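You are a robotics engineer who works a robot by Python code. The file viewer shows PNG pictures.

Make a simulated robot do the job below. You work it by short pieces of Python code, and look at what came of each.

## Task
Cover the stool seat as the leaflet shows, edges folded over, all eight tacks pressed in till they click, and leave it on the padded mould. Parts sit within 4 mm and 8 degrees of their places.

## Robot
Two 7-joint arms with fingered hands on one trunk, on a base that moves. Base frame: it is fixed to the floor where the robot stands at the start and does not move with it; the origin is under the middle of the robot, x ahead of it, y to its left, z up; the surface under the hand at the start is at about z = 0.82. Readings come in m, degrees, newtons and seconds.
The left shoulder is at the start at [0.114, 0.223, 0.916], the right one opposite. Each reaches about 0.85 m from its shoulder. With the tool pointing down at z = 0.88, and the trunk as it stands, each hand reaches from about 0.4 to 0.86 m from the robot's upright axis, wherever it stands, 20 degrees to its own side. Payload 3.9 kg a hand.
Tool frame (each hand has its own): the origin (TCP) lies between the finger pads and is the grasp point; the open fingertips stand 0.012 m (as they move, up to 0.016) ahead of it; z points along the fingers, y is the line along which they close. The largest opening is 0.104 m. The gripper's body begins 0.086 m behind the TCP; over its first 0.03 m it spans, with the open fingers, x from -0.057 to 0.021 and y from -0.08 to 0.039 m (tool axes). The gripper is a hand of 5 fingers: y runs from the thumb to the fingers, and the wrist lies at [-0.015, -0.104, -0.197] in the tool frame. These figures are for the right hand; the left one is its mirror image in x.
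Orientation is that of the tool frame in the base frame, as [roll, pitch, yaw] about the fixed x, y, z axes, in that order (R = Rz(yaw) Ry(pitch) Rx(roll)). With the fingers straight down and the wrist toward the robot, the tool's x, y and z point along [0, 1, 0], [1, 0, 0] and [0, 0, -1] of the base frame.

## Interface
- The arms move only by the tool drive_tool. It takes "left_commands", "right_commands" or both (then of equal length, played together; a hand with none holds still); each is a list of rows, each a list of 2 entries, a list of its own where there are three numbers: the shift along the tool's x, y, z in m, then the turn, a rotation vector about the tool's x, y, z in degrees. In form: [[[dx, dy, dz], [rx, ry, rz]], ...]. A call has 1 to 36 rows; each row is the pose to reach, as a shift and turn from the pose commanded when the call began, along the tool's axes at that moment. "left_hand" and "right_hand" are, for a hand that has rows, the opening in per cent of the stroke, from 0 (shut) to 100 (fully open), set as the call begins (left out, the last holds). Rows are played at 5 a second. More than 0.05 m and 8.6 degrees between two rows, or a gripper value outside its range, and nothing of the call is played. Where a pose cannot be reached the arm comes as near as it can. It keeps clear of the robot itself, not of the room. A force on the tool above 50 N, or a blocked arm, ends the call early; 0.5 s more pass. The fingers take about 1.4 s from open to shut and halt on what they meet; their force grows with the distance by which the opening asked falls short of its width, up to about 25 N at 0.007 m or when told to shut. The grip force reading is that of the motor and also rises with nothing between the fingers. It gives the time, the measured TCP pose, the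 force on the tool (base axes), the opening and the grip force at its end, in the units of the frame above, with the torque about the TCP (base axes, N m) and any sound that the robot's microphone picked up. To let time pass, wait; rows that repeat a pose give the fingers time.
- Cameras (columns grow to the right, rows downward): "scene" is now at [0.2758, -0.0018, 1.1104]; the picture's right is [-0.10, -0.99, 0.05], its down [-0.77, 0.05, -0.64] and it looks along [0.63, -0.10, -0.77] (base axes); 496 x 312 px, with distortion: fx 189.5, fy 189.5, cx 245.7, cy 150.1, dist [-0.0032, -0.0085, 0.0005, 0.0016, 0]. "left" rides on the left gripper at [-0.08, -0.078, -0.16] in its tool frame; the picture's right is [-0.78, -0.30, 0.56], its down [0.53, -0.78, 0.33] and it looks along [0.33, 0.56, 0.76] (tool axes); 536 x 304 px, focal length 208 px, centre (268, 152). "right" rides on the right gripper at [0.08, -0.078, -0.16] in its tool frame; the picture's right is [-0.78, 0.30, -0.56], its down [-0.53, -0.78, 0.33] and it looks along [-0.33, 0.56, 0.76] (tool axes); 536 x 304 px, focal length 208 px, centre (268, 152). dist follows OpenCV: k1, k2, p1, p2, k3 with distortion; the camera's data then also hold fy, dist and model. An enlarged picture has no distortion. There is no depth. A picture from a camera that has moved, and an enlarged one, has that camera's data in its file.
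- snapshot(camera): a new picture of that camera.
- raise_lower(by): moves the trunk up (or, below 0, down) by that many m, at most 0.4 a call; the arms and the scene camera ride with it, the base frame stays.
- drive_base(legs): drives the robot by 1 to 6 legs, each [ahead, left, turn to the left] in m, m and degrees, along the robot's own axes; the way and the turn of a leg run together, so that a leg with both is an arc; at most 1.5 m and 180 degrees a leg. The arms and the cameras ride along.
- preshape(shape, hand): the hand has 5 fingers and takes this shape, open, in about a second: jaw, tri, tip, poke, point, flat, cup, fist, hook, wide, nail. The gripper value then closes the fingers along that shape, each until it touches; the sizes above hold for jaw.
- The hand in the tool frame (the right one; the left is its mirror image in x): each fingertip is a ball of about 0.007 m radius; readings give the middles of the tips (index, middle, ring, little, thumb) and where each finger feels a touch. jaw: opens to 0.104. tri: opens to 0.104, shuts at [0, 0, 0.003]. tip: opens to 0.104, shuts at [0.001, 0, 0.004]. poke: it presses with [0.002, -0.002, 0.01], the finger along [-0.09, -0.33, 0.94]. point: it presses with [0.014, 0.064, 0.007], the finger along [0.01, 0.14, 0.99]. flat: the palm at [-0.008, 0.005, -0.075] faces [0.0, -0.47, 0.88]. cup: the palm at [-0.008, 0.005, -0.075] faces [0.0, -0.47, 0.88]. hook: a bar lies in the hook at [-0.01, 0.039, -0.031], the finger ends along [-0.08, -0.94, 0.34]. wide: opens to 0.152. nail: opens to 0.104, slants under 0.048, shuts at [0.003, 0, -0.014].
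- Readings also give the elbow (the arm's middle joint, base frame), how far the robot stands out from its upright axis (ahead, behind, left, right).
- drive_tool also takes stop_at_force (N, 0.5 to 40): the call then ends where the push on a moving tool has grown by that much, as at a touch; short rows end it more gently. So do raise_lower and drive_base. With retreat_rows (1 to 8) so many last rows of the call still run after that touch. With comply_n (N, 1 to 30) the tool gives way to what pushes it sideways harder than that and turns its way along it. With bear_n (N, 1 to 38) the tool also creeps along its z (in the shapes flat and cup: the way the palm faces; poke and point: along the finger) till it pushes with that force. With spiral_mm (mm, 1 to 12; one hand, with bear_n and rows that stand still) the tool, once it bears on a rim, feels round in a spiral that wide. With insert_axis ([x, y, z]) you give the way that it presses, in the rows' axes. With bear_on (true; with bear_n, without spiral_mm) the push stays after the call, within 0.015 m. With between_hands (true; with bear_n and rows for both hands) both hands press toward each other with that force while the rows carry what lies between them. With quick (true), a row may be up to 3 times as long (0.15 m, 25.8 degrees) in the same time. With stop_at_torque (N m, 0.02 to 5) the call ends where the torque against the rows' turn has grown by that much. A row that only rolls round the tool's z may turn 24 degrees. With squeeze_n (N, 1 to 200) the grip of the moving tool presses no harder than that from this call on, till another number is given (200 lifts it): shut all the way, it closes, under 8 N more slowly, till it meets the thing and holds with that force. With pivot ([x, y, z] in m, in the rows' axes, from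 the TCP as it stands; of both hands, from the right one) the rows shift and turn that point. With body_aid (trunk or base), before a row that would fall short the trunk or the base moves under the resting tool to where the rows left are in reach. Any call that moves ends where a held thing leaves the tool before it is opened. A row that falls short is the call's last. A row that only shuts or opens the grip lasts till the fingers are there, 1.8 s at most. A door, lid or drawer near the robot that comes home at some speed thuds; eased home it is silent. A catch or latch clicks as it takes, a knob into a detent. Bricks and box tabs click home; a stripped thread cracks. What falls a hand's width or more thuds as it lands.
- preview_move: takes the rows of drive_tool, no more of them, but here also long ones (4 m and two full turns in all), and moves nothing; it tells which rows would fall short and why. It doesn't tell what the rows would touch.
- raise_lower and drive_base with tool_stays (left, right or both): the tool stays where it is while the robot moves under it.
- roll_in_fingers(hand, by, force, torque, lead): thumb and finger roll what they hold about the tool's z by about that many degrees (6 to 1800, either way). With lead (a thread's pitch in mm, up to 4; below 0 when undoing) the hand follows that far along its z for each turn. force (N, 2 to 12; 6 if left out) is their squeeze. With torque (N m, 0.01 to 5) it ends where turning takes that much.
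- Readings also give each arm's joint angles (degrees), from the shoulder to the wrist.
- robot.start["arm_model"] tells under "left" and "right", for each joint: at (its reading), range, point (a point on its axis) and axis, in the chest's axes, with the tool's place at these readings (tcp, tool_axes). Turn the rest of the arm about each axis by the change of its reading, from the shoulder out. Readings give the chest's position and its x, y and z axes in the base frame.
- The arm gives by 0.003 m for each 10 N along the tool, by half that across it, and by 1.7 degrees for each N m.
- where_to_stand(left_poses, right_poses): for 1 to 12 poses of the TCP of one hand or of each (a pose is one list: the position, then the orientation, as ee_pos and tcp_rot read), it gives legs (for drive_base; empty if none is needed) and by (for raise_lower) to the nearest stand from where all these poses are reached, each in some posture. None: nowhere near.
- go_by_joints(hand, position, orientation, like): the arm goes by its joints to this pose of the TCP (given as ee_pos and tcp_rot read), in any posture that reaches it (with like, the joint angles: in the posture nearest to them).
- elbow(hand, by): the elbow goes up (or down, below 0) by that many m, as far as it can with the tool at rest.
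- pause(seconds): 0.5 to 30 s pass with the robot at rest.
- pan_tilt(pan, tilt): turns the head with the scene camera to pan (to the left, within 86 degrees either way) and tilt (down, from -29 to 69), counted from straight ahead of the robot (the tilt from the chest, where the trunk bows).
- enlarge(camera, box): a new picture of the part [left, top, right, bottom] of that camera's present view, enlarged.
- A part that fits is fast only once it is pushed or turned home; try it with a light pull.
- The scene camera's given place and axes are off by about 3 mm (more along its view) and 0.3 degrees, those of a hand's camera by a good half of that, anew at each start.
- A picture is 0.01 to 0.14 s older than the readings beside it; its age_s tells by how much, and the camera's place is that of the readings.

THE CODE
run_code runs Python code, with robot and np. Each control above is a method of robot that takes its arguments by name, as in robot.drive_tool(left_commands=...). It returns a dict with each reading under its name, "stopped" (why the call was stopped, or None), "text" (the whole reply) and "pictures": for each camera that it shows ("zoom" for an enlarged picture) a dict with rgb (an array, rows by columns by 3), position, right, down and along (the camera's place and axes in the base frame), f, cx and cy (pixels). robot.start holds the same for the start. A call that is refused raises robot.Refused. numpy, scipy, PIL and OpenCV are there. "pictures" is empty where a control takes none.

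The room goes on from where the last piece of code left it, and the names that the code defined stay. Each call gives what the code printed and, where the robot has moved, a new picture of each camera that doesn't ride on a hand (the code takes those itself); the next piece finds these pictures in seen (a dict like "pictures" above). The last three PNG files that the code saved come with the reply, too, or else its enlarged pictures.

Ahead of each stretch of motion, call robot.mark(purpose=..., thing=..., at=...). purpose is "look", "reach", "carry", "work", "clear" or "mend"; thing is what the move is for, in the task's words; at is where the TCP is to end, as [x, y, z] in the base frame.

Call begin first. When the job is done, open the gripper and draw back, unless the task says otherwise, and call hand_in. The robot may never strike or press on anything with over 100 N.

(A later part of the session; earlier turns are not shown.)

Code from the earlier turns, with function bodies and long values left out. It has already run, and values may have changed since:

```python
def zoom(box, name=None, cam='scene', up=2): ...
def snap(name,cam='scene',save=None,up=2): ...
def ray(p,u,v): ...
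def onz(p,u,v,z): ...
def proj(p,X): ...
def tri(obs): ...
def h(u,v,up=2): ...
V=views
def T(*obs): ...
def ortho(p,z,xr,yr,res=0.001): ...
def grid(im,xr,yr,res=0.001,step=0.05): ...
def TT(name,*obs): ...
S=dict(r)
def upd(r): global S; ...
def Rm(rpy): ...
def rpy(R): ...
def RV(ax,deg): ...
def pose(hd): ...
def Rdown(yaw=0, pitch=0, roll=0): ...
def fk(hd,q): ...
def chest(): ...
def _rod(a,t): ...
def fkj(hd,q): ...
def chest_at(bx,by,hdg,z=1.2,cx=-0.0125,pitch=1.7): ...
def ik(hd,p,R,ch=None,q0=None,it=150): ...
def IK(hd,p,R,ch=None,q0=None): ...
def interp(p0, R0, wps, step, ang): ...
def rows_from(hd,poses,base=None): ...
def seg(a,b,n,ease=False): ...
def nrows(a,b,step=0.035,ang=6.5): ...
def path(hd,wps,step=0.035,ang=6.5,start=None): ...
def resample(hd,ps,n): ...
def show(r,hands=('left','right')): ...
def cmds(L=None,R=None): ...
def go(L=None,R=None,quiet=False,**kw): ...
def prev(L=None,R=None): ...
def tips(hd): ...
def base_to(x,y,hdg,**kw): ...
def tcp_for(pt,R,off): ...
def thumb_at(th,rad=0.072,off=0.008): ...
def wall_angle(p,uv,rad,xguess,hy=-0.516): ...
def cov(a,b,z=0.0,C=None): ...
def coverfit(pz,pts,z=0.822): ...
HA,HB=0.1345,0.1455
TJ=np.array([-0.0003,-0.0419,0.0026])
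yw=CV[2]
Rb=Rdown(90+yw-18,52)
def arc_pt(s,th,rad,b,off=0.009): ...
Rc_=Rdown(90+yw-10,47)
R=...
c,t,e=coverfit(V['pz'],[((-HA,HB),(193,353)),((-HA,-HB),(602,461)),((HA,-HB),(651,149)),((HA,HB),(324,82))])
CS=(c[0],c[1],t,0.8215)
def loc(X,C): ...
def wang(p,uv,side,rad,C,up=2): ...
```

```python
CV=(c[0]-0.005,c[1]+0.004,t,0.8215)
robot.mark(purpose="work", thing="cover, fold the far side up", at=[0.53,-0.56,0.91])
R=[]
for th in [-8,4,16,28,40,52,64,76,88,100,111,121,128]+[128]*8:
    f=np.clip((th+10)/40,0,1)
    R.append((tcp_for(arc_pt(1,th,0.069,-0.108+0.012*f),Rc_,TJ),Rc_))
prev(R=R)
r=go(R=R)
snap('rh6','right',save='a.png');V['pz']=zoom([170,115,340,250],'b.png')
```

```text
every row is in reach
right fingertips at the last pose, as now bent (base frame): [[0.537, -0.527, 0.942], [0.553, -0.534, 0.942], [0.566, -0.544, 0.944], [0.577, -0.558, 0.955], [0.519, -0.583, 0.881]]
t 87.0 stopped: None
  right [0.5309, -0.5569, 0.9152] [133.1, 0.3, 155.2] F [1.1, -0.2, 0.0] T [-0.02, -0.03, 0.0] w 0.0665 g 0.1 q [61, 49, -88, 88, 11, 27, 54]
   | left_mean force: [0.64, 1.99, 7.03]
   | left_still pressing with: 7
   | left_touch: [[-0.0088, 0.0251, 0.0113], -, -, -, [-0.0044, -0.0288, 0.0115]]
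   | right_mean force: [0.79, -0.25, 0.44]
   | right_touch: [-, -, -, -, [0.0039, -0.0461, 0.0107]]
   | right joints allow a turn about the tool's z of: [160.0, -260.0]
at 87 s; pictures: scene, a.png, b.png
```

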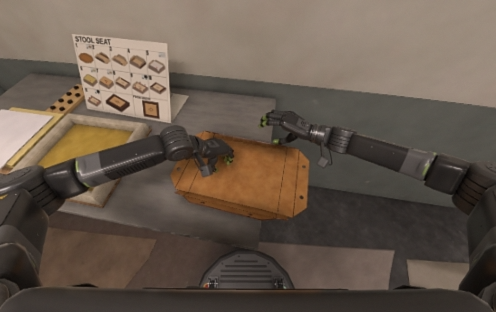

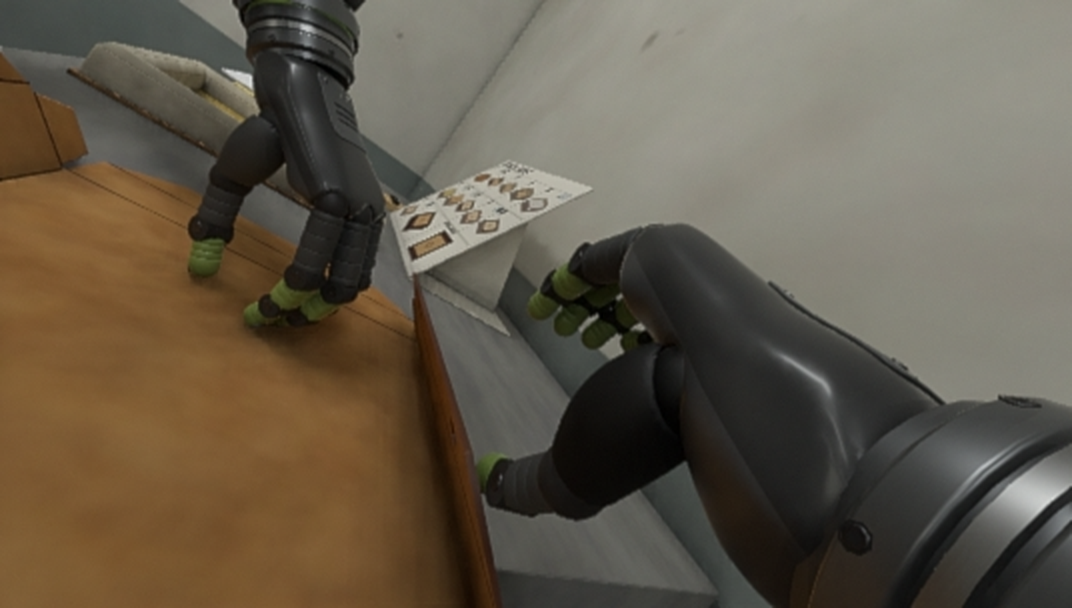

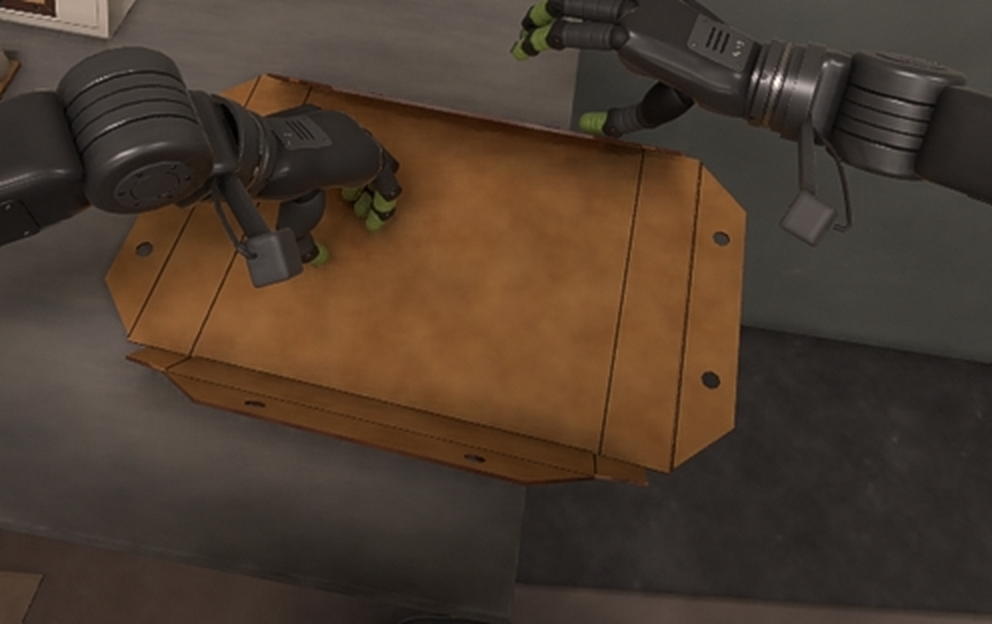

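```python
R=[]
for i,th in enumerate([120,110,100,90,80,70,60,52]):
    R.append((tcp_for(arc_pt(1,th,0.069-0.001*i,-0.096-0.002*i),Rc_,TJ),Rc_))
r=go(R=R)
snap('rh6','right',save='a.png');V['pz']=zoom([170,105,340,240],'b.png')
```

```text
t 89.2 stopped: None
  right [0.601, -0.5937, 0.8953] [132.9, -0.4, 155.4] F [-0.2, -0.2, -0.7] T [0.01, 0.0, -0.03] w 0.0689 g 0.0 q [64, 40, -90, 63, 9, 43, 59]
   | left_still pressing with: 7
   | left_touch: [-, -, -, -, [-0.0036, -0.0293, 0.012]]
   | right joints allow a turn about the tool's z of: [250.0, -260.0]
at 89 s; pictures: scene, a.png, b.png
```

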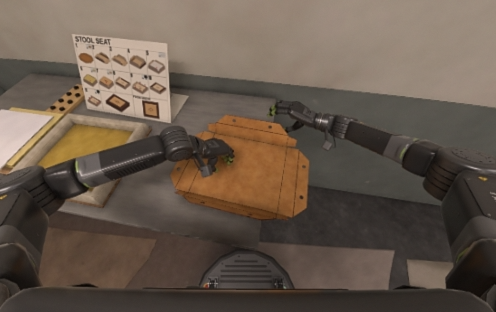

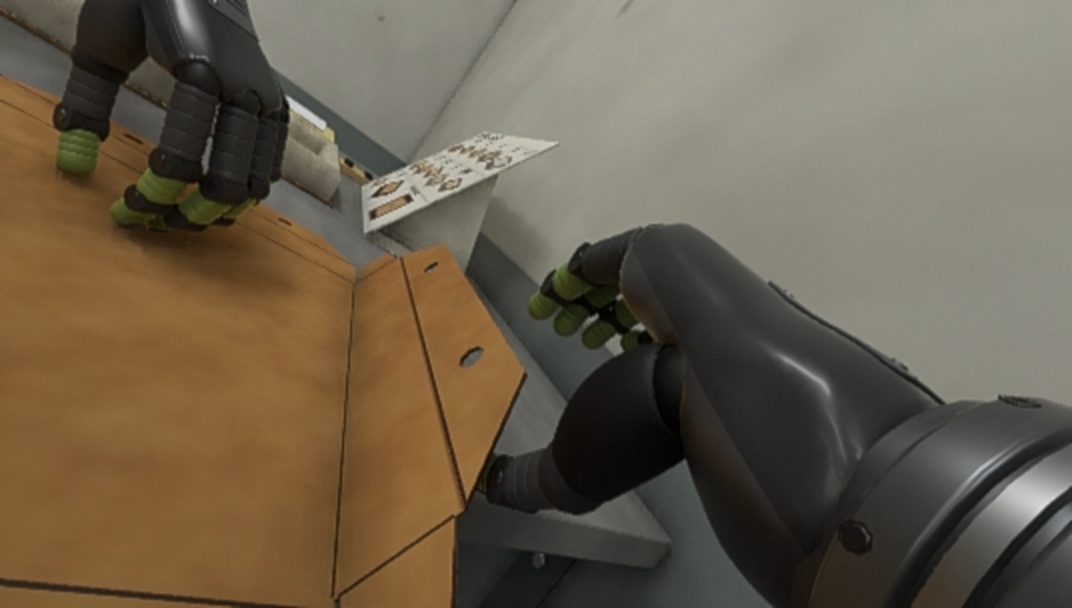

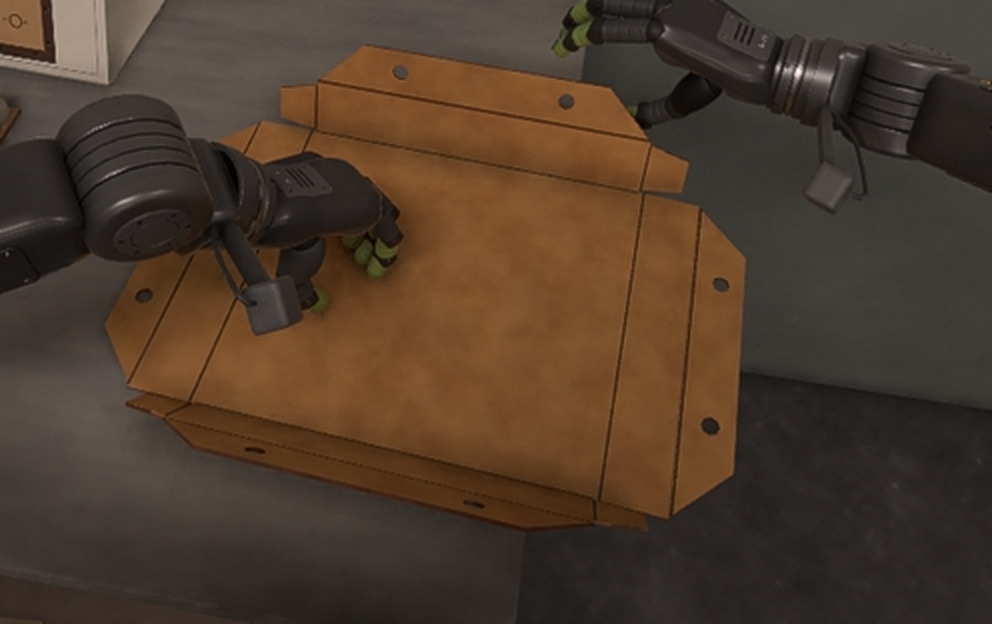

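```python
c,t,e=coverfit(V['pz'],[((-HA,HB),(190,402)),((-HA,-HB),(599,499)),((HA,-HB),(642,192)),((HA,HB),(313,129))]);print(c,t,e)
CS=(c[0],c[1],t,0.8215)
print(wang(V['pz'],(193,449),'N',0.089,CS),wang(V['pz'],(527,529),'N',0.089,CS))
print(wang(V['pz'],(362,46),'F',0.089,CS),wang(V['pz'],(611,87),'F',0.089,CS),wang(V['pz'],(650,140),'F',0.049,CS))
CV=(c[0]-0.005,c[1]+0.004,t,0.8215)
print(wang(V['rh6'],(526,374),'F',0.089,CV),wang(V['rh6'],(464,511),'F',0.049,CV))
print(loc(onz(V['rh6'],*h(334,598),0.822),CV))
```

```text
[ 0.4537 -0.4631] -13.611456821040305 0.0022359312148356736
[(np.float64(53.0), [-0.1881, 0.1029, 0.0711]), (np.float64(-87.1), [-0.1389, 0.1655, -0.0888])] [(np.float64(53.7), [-0.1872, -0.1038, 0.0718]), (np.float64(-88.1), [-0.1374, -0.1055, -0.0889])]
[(np.float64(70.6), [0.1641, 0.1036, 0.084]), (np.float64(20.6), [0.2178, 0.1249, 0.0312])] [(np.float64(68.6), [0.167, -0.1041, 0.0829]), (np.float64(22.7), [0.2166, -0.1047, 0.0344])] [(np.float64(69.0), [0.1521, -0.1436, 0.0458]), (np.float64(16.7), [0.1814, -0.1463, 0.0141])]
[(np.float64(76.3), [0.1556, -0.1208, 0.0865]), (np.float64(54.5), [0.1862, -0.0775, 0.0724])] [(np.float64(74.1), [0.1479, -0.1496, 0.0471]), (np.float64(15.9), [0.1816, -0.1094, 0.0134])]
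[ 0.1317 -0.1448  0.0005]
at 89 s; pictures: none, as the robot has not moved
```

```python
def tab_pt(s,sb,th,phi,r=0.028,dd=0.021,off=0.009):
    # s: +1 far, -1 near; sb: +1 left, -1 right
    a=np.radians(th);f=np.radians(phi)
    er=np.array([s*np.cos(a),0,np.sin(a)]);n=np.array([-s*np.sin(a),0,np.cos(a)]);ob=np.array([0,sb,0.])
    d=ob*np.cos(f)+n*np.sin(f);ni=-ob*np.sin(f)+n*np.cos(f)
    return cov(*(np.array([s*HA,sb*0.1425,0])+r*er+dd*d-off*ni))
T9=np.array([0.0003,-0.054,0.002])
robot.mark(purpose="work", thing="cover, far right tab", at=[0.545,-0.59,0.895])
R=path('right',[(tcp_for(cov(0.178,-0.150,0.034),Rc_,T9),Rc_,2),(tcp_for(tab_pt(1,-1,69,0,off=0.015),Rc_,T9),Rc_,2)]+[(tcp_for(tab_pt(1,-1,70,f),Rc_,T9),Rc_,1) for f in (5,25,45,65,85,105,122,135,135,135,135)])
prev(R=R)
r=go(R=R,right_hand=90)
print(r['right_fingertips'])
snap('rh6','right',save='a.png');V['pz']=zoom([250,105,330,175],'b.png');snap('lh6','left',save='c.png')
```

```text
every row is in reach
right fingertips at the last pose, as now bent (base frame): [[0.561, -0.556, 0.924], [0.577, -0.563, 0.924], [0.59, -0.572, 0.926], [0.601, -0.586, 0.937], [0.543, -0.61, 0.864]]
t 92.2 stopped: None
  right [0.5552, -0.5862, 0.8988] [132.9, 0.0, 155.3] F [1.1, -0.8, 0.9] T [-0.08, -0.07, 0.09] w 0.0938 g 0.1 q [62, 47, -90, 78, 11, 35, 54]
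   | left_mean force: [-0.61, -0.47, 6.15]
   | left_still pressing with: 7
   | left_touch: [[-0.0102, 0.0265, 0.0118], -, -, -, [-0.0033, -0.0304, 0.0124]]
   | right_mean force: [0.99, -0.59, 0.44]
   | right_touch: [-, -, -, -, [0.0045, -0.06, 0.0071]]
   | right joints allow a turn about the tool's z of: [210.0, -260.0]
[[0.0067, 0.0539, 0.0035], [-0.0105, 0.0531, 0.0044], [-0.0268, 0.0543, -0.0001], [-0.0434, 0.0526, -0.0173], [0.0003, -0.0534, 0.003]]
at 92 s; pictures: scene, a.png, b.png, c.png
```

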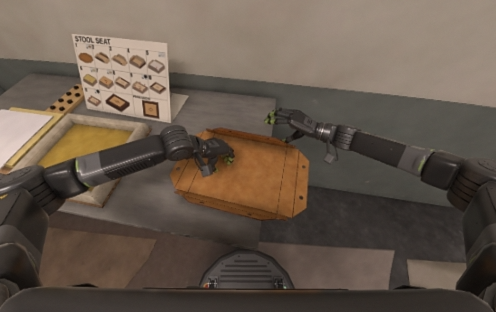

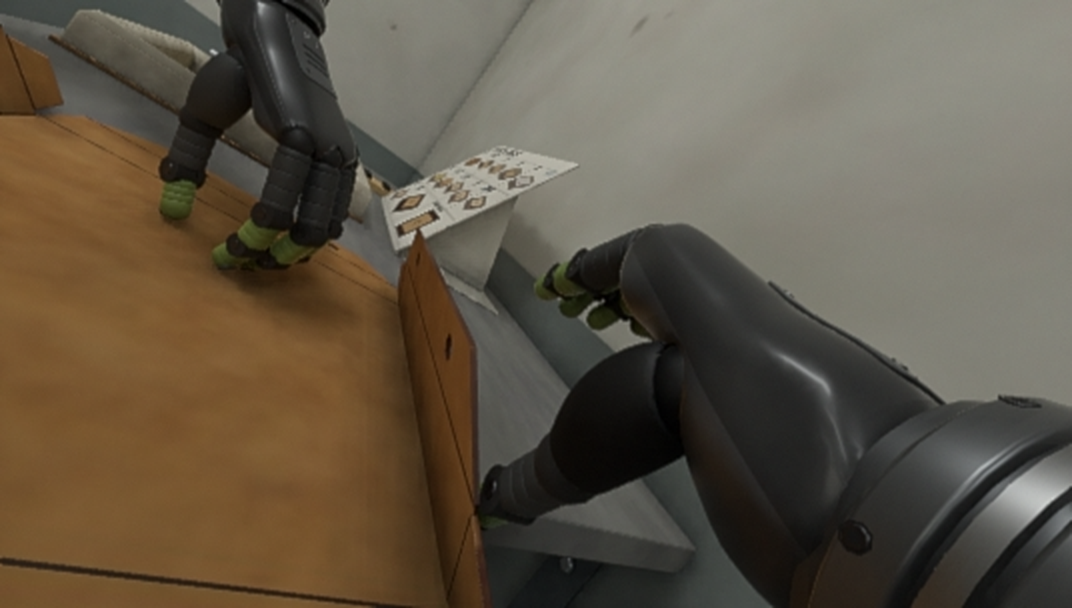

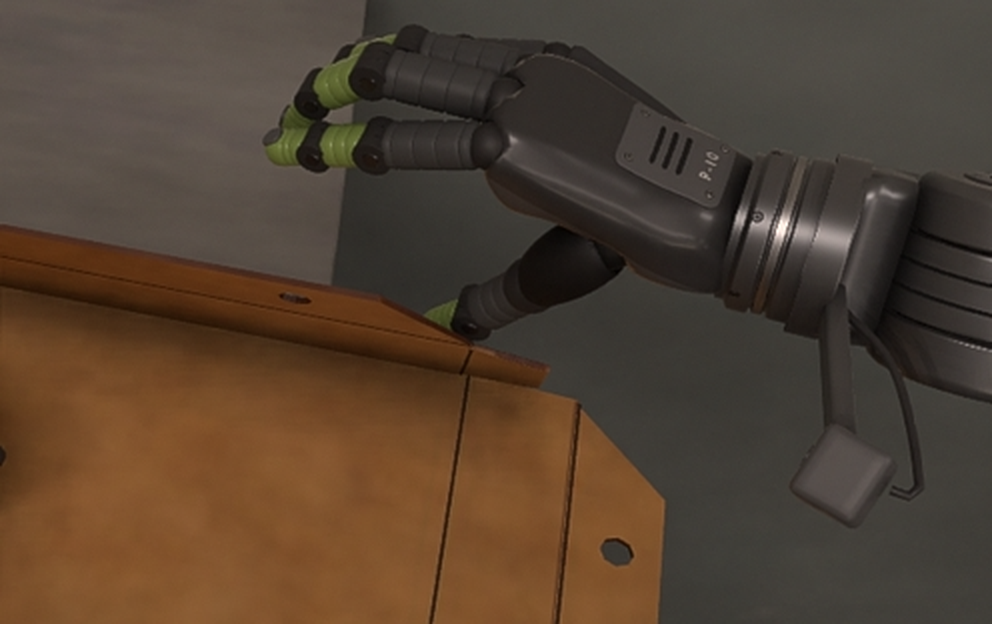

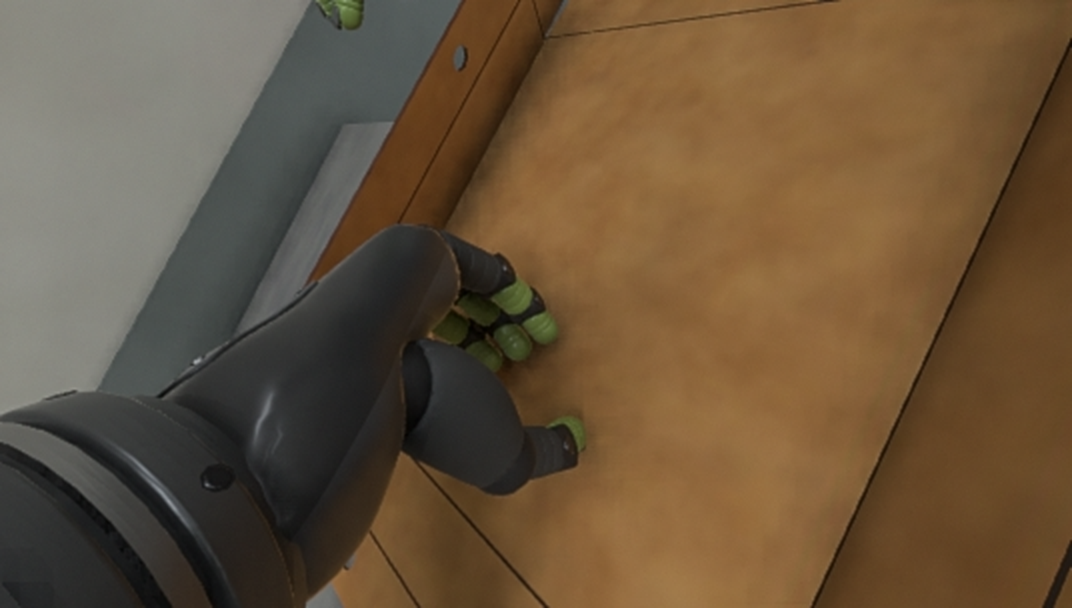

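```python
robot.mark(purpose="mend", thing="cover, far right tab did not turn", at=[0.545,-0.59,0.885])
kw=dict(r=0.0145,dd=0.025)
R=path('right',[(tcp_for(cov(0.156,-0.148,0.027),Rc_,T9),Rc_,3),(tcp_for(tab_pt(1,-1,75,0,off=0.015,**kw),Rc_,T9),Rc_,2)]+[(tcp_for(tab_pt(1,-1,80,f,**kw),Rc_,T9),Rc_,1) for f in (5,20,35,50,65,65,65)])
r=go(R=R)
snap('rh6','right',save='a.png');V['pz']=zoom([250,105,330,175],'b.png')
```

```text
t 95.1 stopped: None
  right [0.5394, -0.6127, 0.8789] [132.9, 0.0, 155.3] F [0.8, -1.7, -0.4] T [-0.04, -0.01, 0.09] w 0.0952 g 0.0 q [59, 50, -89, 77, 11, 38, 52]
   | left_mean force: [-1.49, 0.37, 7.88]
   | left_still pressing with: 7
   | left_touch: [-, -, -, -, [-0.004, -0.0302, 0.0118]]
   | right_mean force: [1.53, -2.19, -0.71]
   | right_touch: [-, -, -, -, [0.0055, -0.0516, 0.0072]]
   | right joints allow a turn about the tool's z of: [220.0, -250.0]
at 95 s; pictures: scene, a.png, b.png
```

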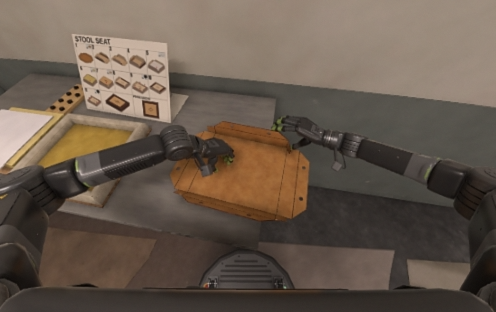

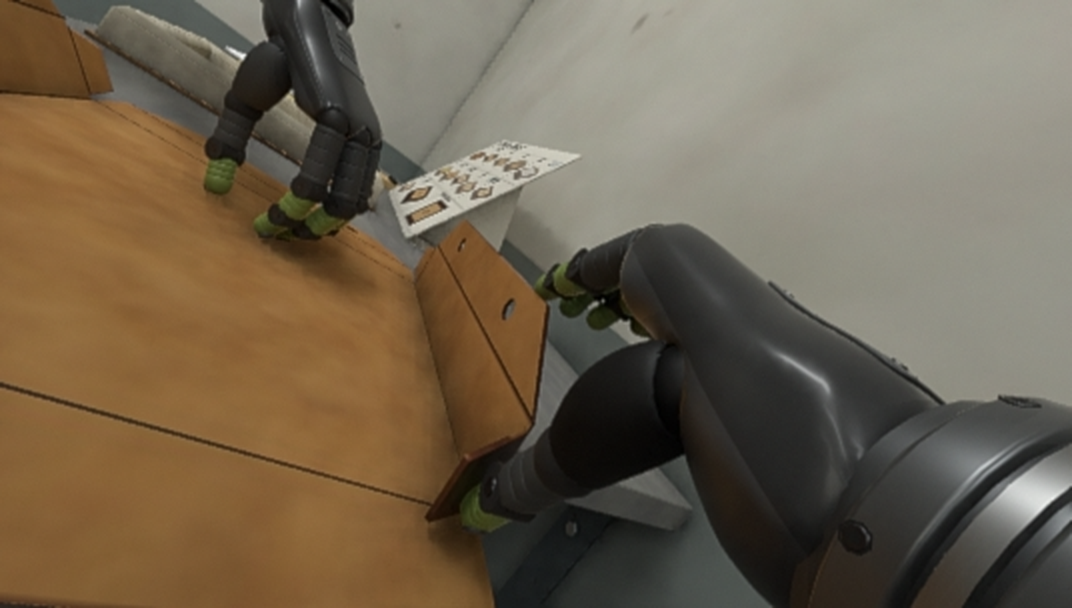

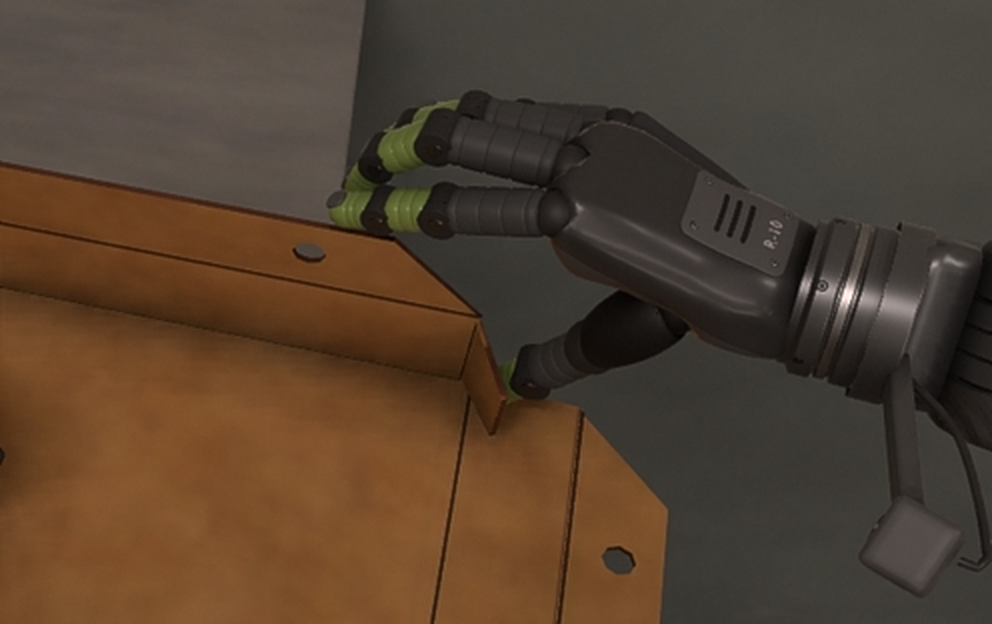

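```python
robot.mark(purpose="work", thing="cover, far right tab", at=[0.545,-0.59,0.885])
kw=dict(r=0.016,dd=0.025)
R=[(tcp_for(tab_pt(1,-1,82,f,**kw),Rc_,T9),Rc_) for f in (80,95,110,123,133,133,133)]
r=go(R=R)
V['pz']=zoom([250,105,330,175],'a.png')
robot.mark(purpose="reach", thing="cover, near right tab", at=[0.265,-0.555,0.873])
kn=dict(r=0.0165,dd=0.025)
R=[(tcp_for(tab_pt(1,-1,78,f,**kw),Rc_,T9),Rc_) for f in (110,85)]
R+=path('right',[(tcp_for(cov(0.108,-0.178,0.030),Rc_,T9),Rc_,2),(tcp_for(cov(-0.06,-0.197,0.035),Rc_,T9),Rc_),(tcp_for(cov(-0.15,-0.198,0.025),Rc_,T9),Rc_),(tcp_for(cov(-0.165,-0.19,0.01),Rc_,T9),Rc_,1),(tcp_for(tab_pt(-1,-1,54,0,off=0.016,**kn),Rc_,T9),Rc_,2)],step=0.04,start=R[-1])
prev(R=R)
r=go(R=R)
snap('rh6','right',save='c.png');V['pz']=zoom([170,105,340,240],'b.png')
```

```text
t 97.1 stopped: None
  right [0.5434, -0.5817, 0.8804] [133.1, 0.1, 155.2] F [-0.7, 0.9, -0.8] T [-0.06, 0.0, 0.02] w 0.0938 g 0.1 q [59, 47, -88, 79, 11, 34, 52]
   | left_mean force: [-1.71, 0.5, 7.19]
   | left_still pressing with: 7
   | left_touch: [-, -, -, -, [-0.0039, -0.0305, 0.0124]]
   | right_mean force: [-0.55, -0.14, 0.47]
   | right_touch: [-, -, -, -, [-0.003, -0.0523, 0.0087]]
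   | right joints allow a turn about the tool's z of: [170.0, -250.0]
every row is in reach
right fingertips at the last pose, as now bent (base frame): [[0.281, -0.513, 0.904], [0.297, -0.521, 0.903], [0.31, -0.53, 0.906], [0.319, -0.549, 0.917], [0.255, -0.583, 0.825]]
t 100.5 stopped: None
  right [0.2697, -0.5521, 0.8675] [133.0, 0.1, 155.2] F [0.0, -0.3, 0.6] T [-0.01, 0.02, -0.02] w 0.0914 g 0.2 q [16, 67, -73, 126, 39, 18, -5]
   | left_still pressing with: 7
   | left_touch: [-, -, -, -, [-0.0039, -0.0293, 0.0123]]
   | right_touch: [-, -, -, -, [-0.0031, -0.0441, -0.0218]]
   | right joints allow a turn about the tool's z of: [20.0, -190.0]
at 101 s; pictures: scene, a.png, c.png, b.png
```

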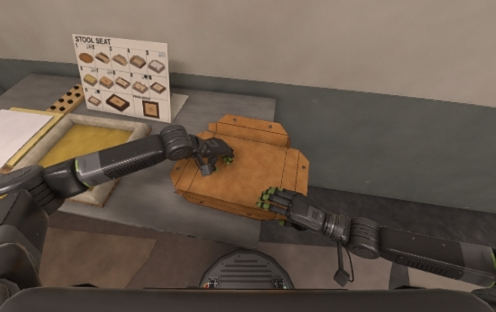

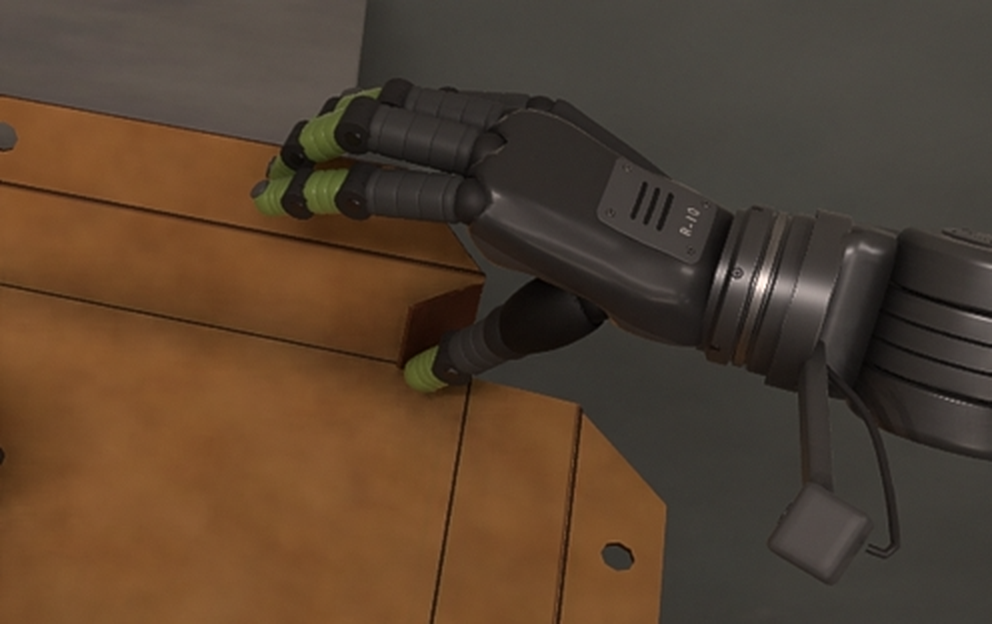

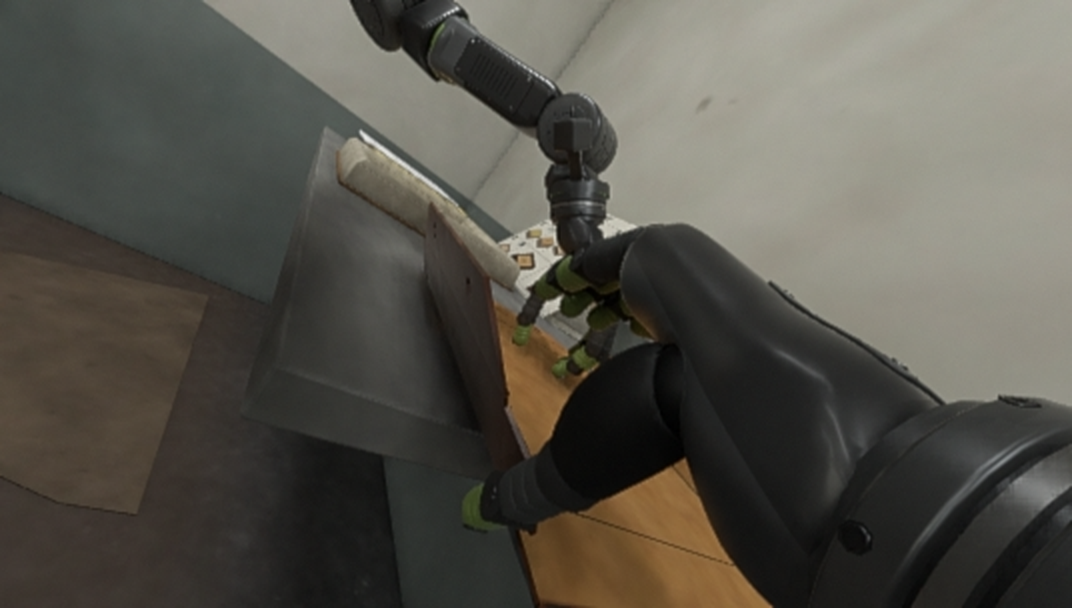

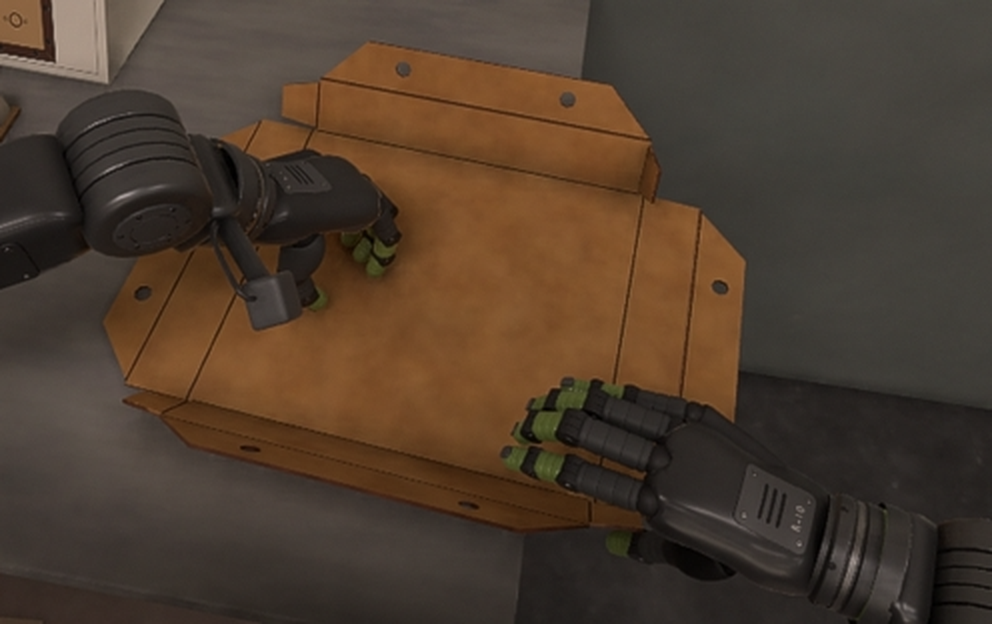

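```python
robot.mark(purpose="work", thing="cover, near right tab", at=[0.31,-0.535,0.885])
R=[(tcp_for(tab_pt(-1,-1,th,f,r=r_,dd=0.025),Rc_,T9),Rc_) for f,th,r_ in ((3,56,0.015),(18,62,0.014),(33,66,0.013),(48,68,0.013),(63,68,0.013),(80,66,0.014),(95,64,0.014),(110,62,0.015),(122,60,0.015),(130,58,0.015),(130,58,0.015),(130,58,0.015))]
r=go(R=R)
snap('rh6','right',save='c.png');V['pz']=zoom([225,170,325,240],'b.png')
```

```text
t 103.1 stopped: None
  right [0.3151, -0.5276, 0.8863] [133.1, 0.2, 155.3] F [0.6, -0.5, 0.6] T [-0.08, -0.02, 0.02] w 0.0899 g 0.0 q [24, 62, -71, 124, 39, 11, 2]
   | left_mean force: [2.27, 0.0, 8.04]
   | left_still pressing with: 7
   | left_touch: [-, -, -, -, [-0.0041, -0.0288, 0.0115]]
   | right_mean force: [0.43, -1.15, 0.35]
   | right_touch: [-, -, -, -, [0.0033, -0.0576, 0.0096]]
   | right joints allow a turn about the tool's z of: [70.0, -240.0]
at 103 s; pictures: scene, c.png, b.png
```

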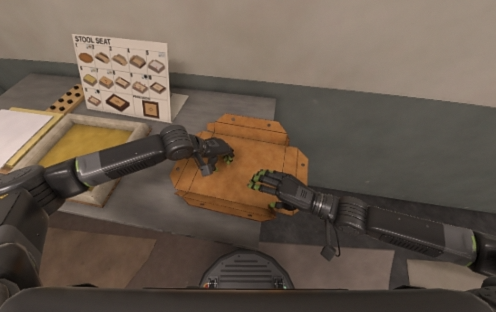

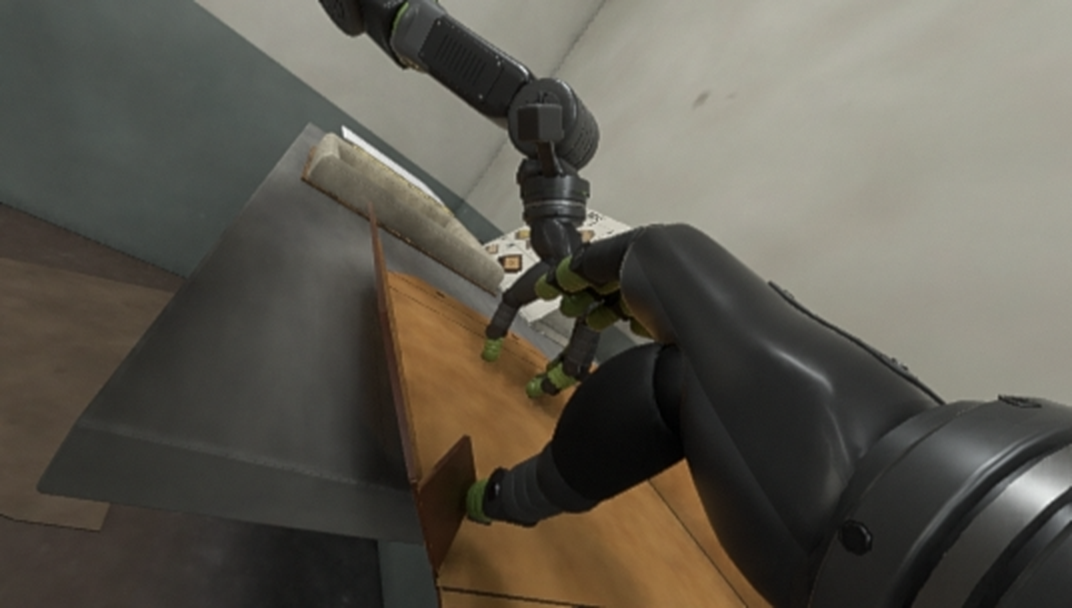

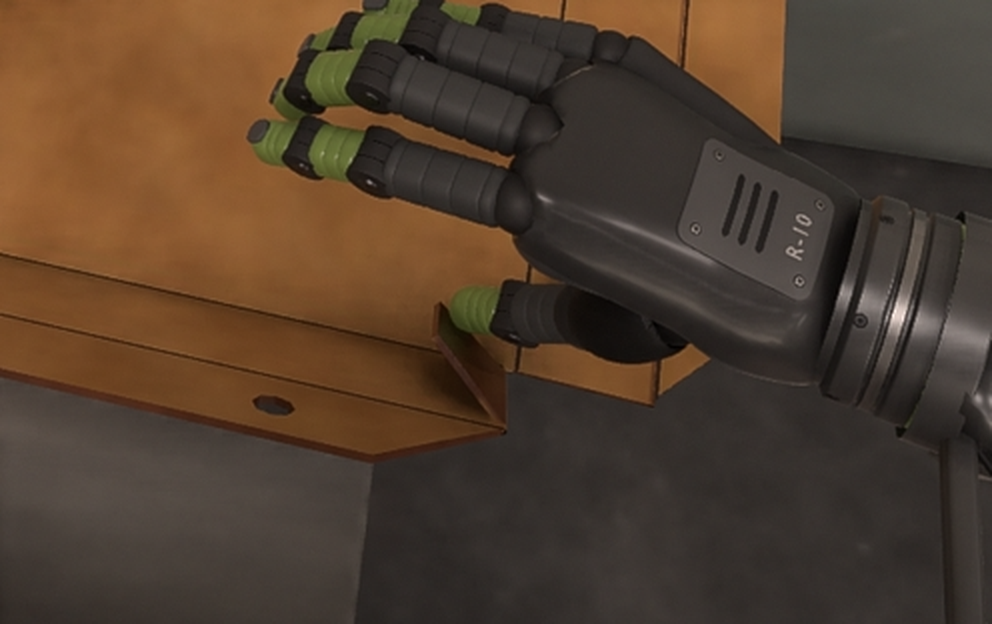

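```python
TL9=np.array([-0.0003,-0.054,0.002])
RL=Rdown(-90+CV[2]+12,48)
for b_ in [(0.05,-0.42,-10),(0.04,-0.42,-8)]:
    ch=chest_at(*b_,z=1.203,cx=-0.02)
    print(IK('left',tcp_for(tab_pt(1,1,72,0,r=0.016,dd=0.025,off=0.016),RL,TL9),RL,ch,q0=S['left_joint angles']))
    print(IK('left',tcp_for(tab_pt(-1,1,54,0,r=0.016,dd=0.025,off=0.016),RL,TL9),RL,ch,q0=S['left_joint angles']))
    print(IK('right',cov(0.0,-0.03,0.013),Rdown(40),ch,q0=S['right_joint angles']))
Rh=Rdown(40)
R=[(tcp_for(tab_pt(-1,-1,58,f,r=0.015,dd=0.026),Rc_,T9),Rc_) for f in (108,88)]
R+=path('right',[(tcp_for(cov(-0.085,-0.155,0.04),Rdown(62,42),T9),Rdown(62,42),2),(cov(-0.01,-0.05,0.05),Rdown(45,10),6),(cov(0,-0.03,0.019),Rh,3)],start=R[-1])
pl,Rl=pose('left')
RL0=Rdown(-82,48)
L=[(pl,Rl)]*2+path('left',[(pl+[0,0.01,0.04],Rl,2),([0.53,-0.36,0.95],RL0,9)])
prev(L,R)
```

```text
err 0.000 m 23 q[48, 15, -7, 25, 100, -91, -104] el[0.37, -0.16, 1.02] wr[0.66, -0.15, 0.93]
err 0.000 m 35 q[-21, 29, 8, 109, 115, -79, -87] el[0.06, -0.02, 0.93] wr[0.36, -0.08, 0.92]
err 0.000 m 33 q[42, 30, -68, 111, 39, -64, 22] el[0.21, -0.82, 1.0] wr[0.37, -0.57, 1.03]
err 0.010 m 11 q[55, 12, -5, 13, 95, -92, -109] el[0.37, -0.17, 1.05] wr[0.65, -0.15, 0.93]
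err 0.000 m 36 q[-16, 30, 4, 106, 115, -79, -87] el[0.06, -0.02, 0.93] wr[0.36, -0.08, 0.92]
err 0.000 m 34 q[42, 31, -67, 110, 39, -64, 22] el[0.21, -0.82, 1.0] wr[0.37, -0.57, 1.03]
every row is in reach
left fingertips at the last pose, as now bent (base frame): [[0.527, -0.381, 0.962], [0.543, -0.379, 0.963], [0.558, -0.374, 0.966], [0.573, -0.364, 0.975], [0.527, -0.345, 0.925]]
right fingertips at the last pose, as now bent (base frame): [[0.479, -0.449, 0.837], [0.489, -0.463, 0.837], [0.5, -0.474, 0.841], [0.509, -0.487, 0.858], [0.401, -0.522, 0.838]]
at 103 s; pictures: scene
```

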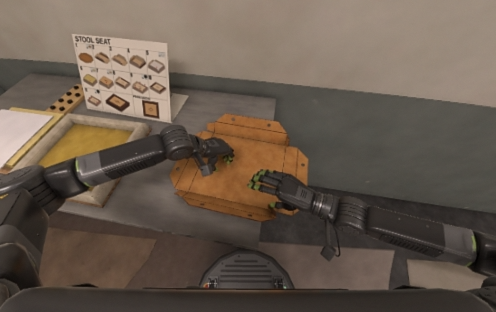

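```python
robot.mark(purpose="reach", thing="cover, far left tab", at=[0.64,-0.36,0.87])
RL0=Rdown(-67,48)
L=[(pl,Rl)]*2+path('left',[(pl+[0,0.012,0.04],Rl,2),([0.53,-0.30,0.945],RL0,9)])
r=go(L,R,left_hand=90,right_hand=40)
r=go(R=[pose('right')]*4,bear_n=7,bear_on=True)
r=base_to(0.04,-0.42,-8,tool_stays='right');show(r)
V['pz']=zoom([170,100,370,250],'b.png');snap('lh6','left',save='c.png');snap('rh6','right',save='a.png')
```

```text
t 107.0 stopped: None
  left [0.529, -0.2999, 0.9432] [132.0, 0.1, 22.9] F [-0.1, -0.3, 0.6] T [-0.02, 0.02, 0.0] w 0.0934 g 0.0 q [33, 49, -38, 84, 142, -48, -89]
  right [0.4413, -0.4863, 0.8417] [-179.9, -0.3, 130.1] F [-0.4, 0.8, -0.4] T [-0.01, 0.03, 0.0] w 0.0409 g 0.1 q [40, 26, -59, 109, 32, -71, 25]
   | left joints allow a turn about the tool's z of: [120.0, -70.0]
   | right joints allow a turn about the tool's z of: [80.0, -200.0]
t 107.9 stopped: None
  right [0.4419, -0.4867, 0.8345] [179.9, -0.3, 130.3] F [0.9, -0.2, 9.4] T [-0.03, 0.04, -0.05] w 0.0409 g 0.0 q [39, 26, -59, 109, 32, -70, 25]
   | left_mean force: [-0.11, 0.09, 0.07]
   | right_mean force: [-0.1, -0.09, 1.83]
   | right_still pressing with: 7
   | right_touch: [[0.0093, 0.0289, 0.0119], [-0.0077, 0.026, 0.0119], -, -, [0.0043, -0.032, 0.0123]]
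   | right joints allow a turn about the tool's z of: [80.0, -190.0]
base [0.0396, -0.4208, -8.3] None
t 110.6 stopped: None
  left [0.5695, -0.3116, 0.9406] [132.0, 0.1, 14.8] F [-0.1, 0.1, 0.2] T [-0.03, 0.01, -0.02] w 0.0934 g 0.1 q [33, 50, -39, 85, 141, -47, -88]
  right [0.4447, -0.4852, 0.8343] [179.4, -0.3, 130.2] F [0.1, 0.9, 8.7] T [0.14, -0.03, 0.03] w 0.0397 g 0.1 q [39, 30, -59, 111, 38, -66, 17]
   | right_still pressing with: 7
   | right_touch: [[0.0099, 0.0292, 0.0118], -, -, -, [0.003, -0.0314, 0.0116]]
at 111 s; pictures: scene, b.png, c.png, a.png
```

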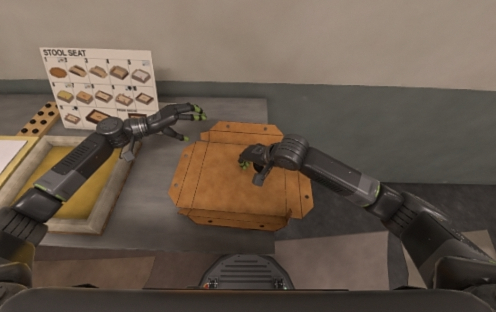

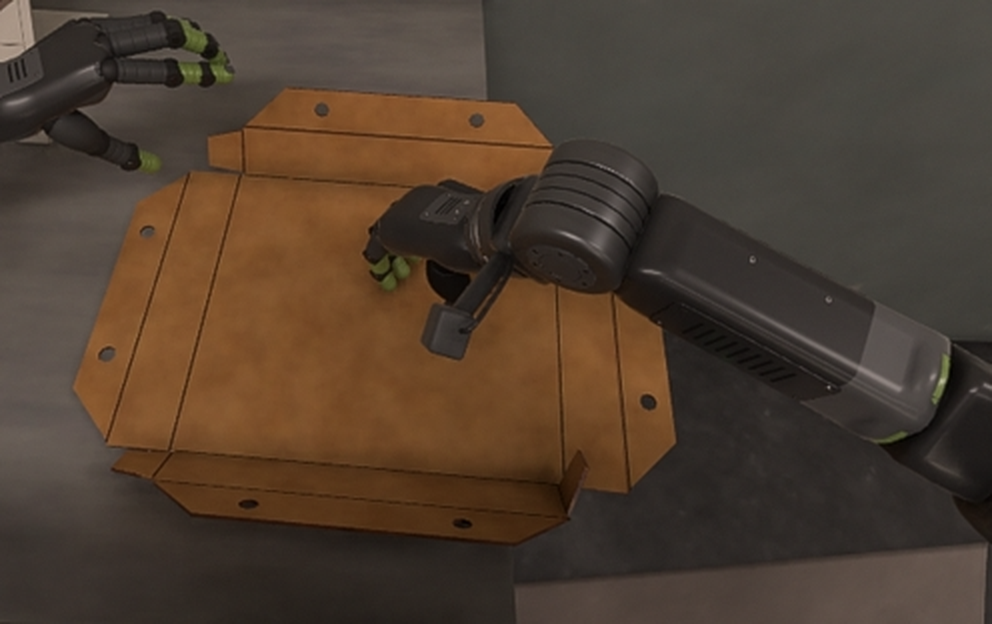

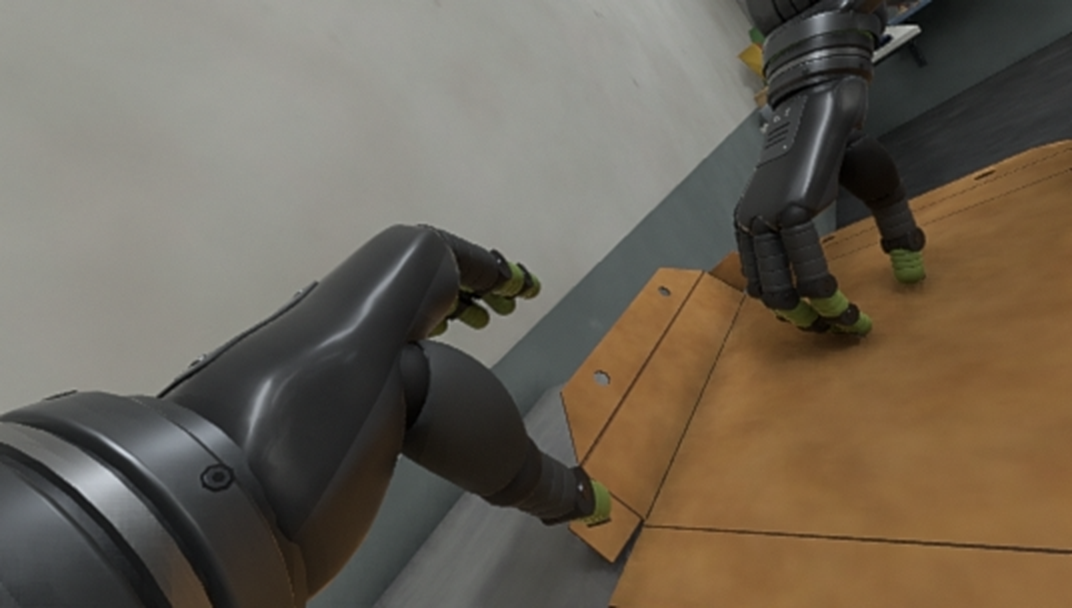

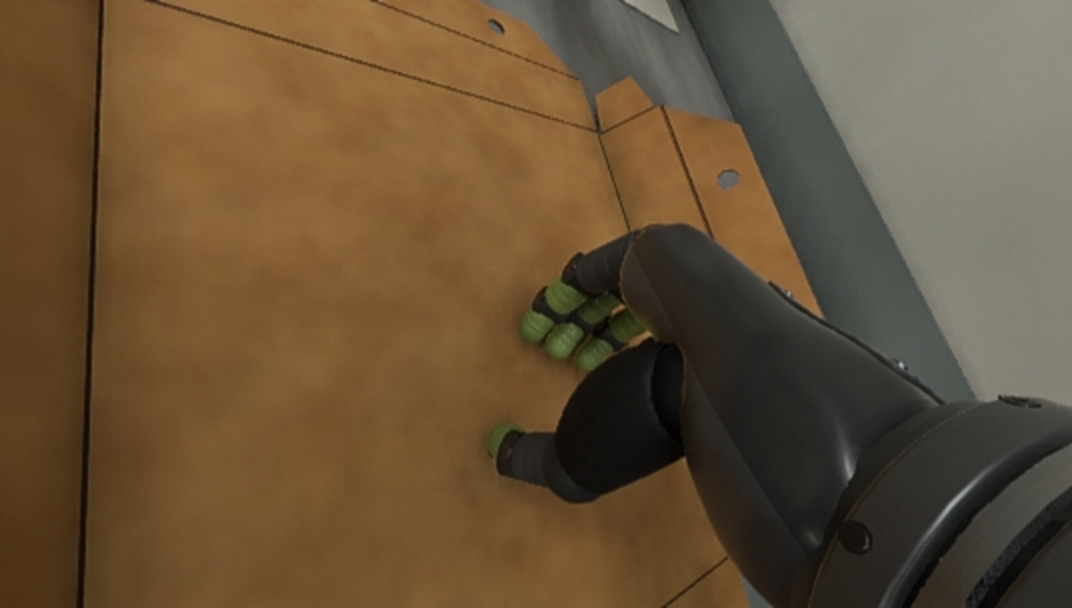

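```python
c,t,e=coverfit(V['pz'],[((-HA,HB),(171,451)),((-HA,-HB),(563,485)),((HA,HB),(241,174))]);print(c,t,e)
CS=(c[0],c[1],t,0.8215)
print(onz(V['pz'],*h(241,174),0.822),onz(V['lh6'],*h(644,523),0.822),onz(V['rh6'],*h(599,131),0.822))
print(wang(V['pz'],(192,514),'N',0.089,CS)[0],wang(V['pz'],(287,88),'F',0.089,CS))
CV=(c[0]-0.005,c[1]+0.003,t,0.8215);print(cov(HA,HB))
print(tips('left')[4],tri([(V['pz'],*h(151,162)),(V['lh6'],*h(597,503))]))
```

```text
[ 0.4464 -0.4551] -12.691916451624135 0.0011113166552610965
[ 0.6099 -0.342   0.822 ] [ 0.6018 -0.3471  0.822 ] [ 0.6081 -0.3368  0.822 ]
(np.float64(47.9), [-0.1942, 0.1025, 0.066]) [(np.float64(63.5), [0.1743, 0.1002, 0.0796]), (np.float64(26.1), [0.2144, 0.111, 0.0391])]
[ 0.6045 -0.3397  0.8215]
[ 0.5598 -0.2779  0.8985] (array([ 0.5609, -0.2797,  0.9008]), [0.0046, 0.0046])
at 111 s; pictures: none, as the robot has not moved
```

```python
RL=Rdown(-75,48)
def zmin(p,z=0.8318):
    p=np.array(p);p[2]=max(p[2],z);return p
robot.mark(purpose="work", thing="cover, far left tab", at=[0.59,-0.375,0.885])
L=path('left',[(tcp_for(cov(0.155,0.20,0.05),RL,TL9),RL,3),(tcp_for(cov(0.168,0.192,0.016),RL,TL9),RL,2),(tcp_for(zmin(tab_pt(1,1,66,0,r=0.016,dd=0.026,off=0.017)),RL,TL9),RL,2)])
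L+=[(tcp_for(zmin(tab_pt(1,1,th,f,r=r_,dd=0.025)),RL,TL9),RL) for f,th,r_ in ((3,68,0.015),(18,74,0.014),(33,78,0.014),(48,80,0.014),(63,80,0.014),(80,78,0.015),(95,76,0.015),(110,74,0.016),(122,72,0.016),(130,70,0.016),(130,70,0.016),(130,70,0.016))]
prev(L=L)
r=go(L=L)
V['pz']=zoom([170,100,270,170],'b.png');snap('rh6','right',save='a.png')
```

```text
every row is in reach
left fingertips at the last pose, as now bent (base frame): [[0.597, -0.421, 0.925], [0.613, -0.416, 0.925], [0.629, -0.41, 0.927], [0.64, -0.392, 0.939], [0.583, -0.347, 0.846]]
t 115.7 stopped: None
  left [0.5918, -0.3808, 0.8879] [132.2, 0.2, 14.8] F [0.8, 1.5, -0.3] T [0.06, -0.01, -0.01] w 0.0934 g 0.0 q [36, 36, -43, 75, 136, -45, -92]
   | left_mean force: [0.25, 1.02, 0.34]
   | left_touch: [-, -, -, -, [-0.0009, -0.0543, 0.0057]]
   | right_mean force: [0.24, -0.09, 7.37]
   | right_still pressing with: 7
   | right_touch: [-, [-0.0103, 0.0261, 0.0115], -, -, [0.0047, -0.0334, 0.0113]]
   | left joints allow a turn about the tool's z of: [110.0, -70.0]
at 116 s; pictures: scene, b.png, a.png
```

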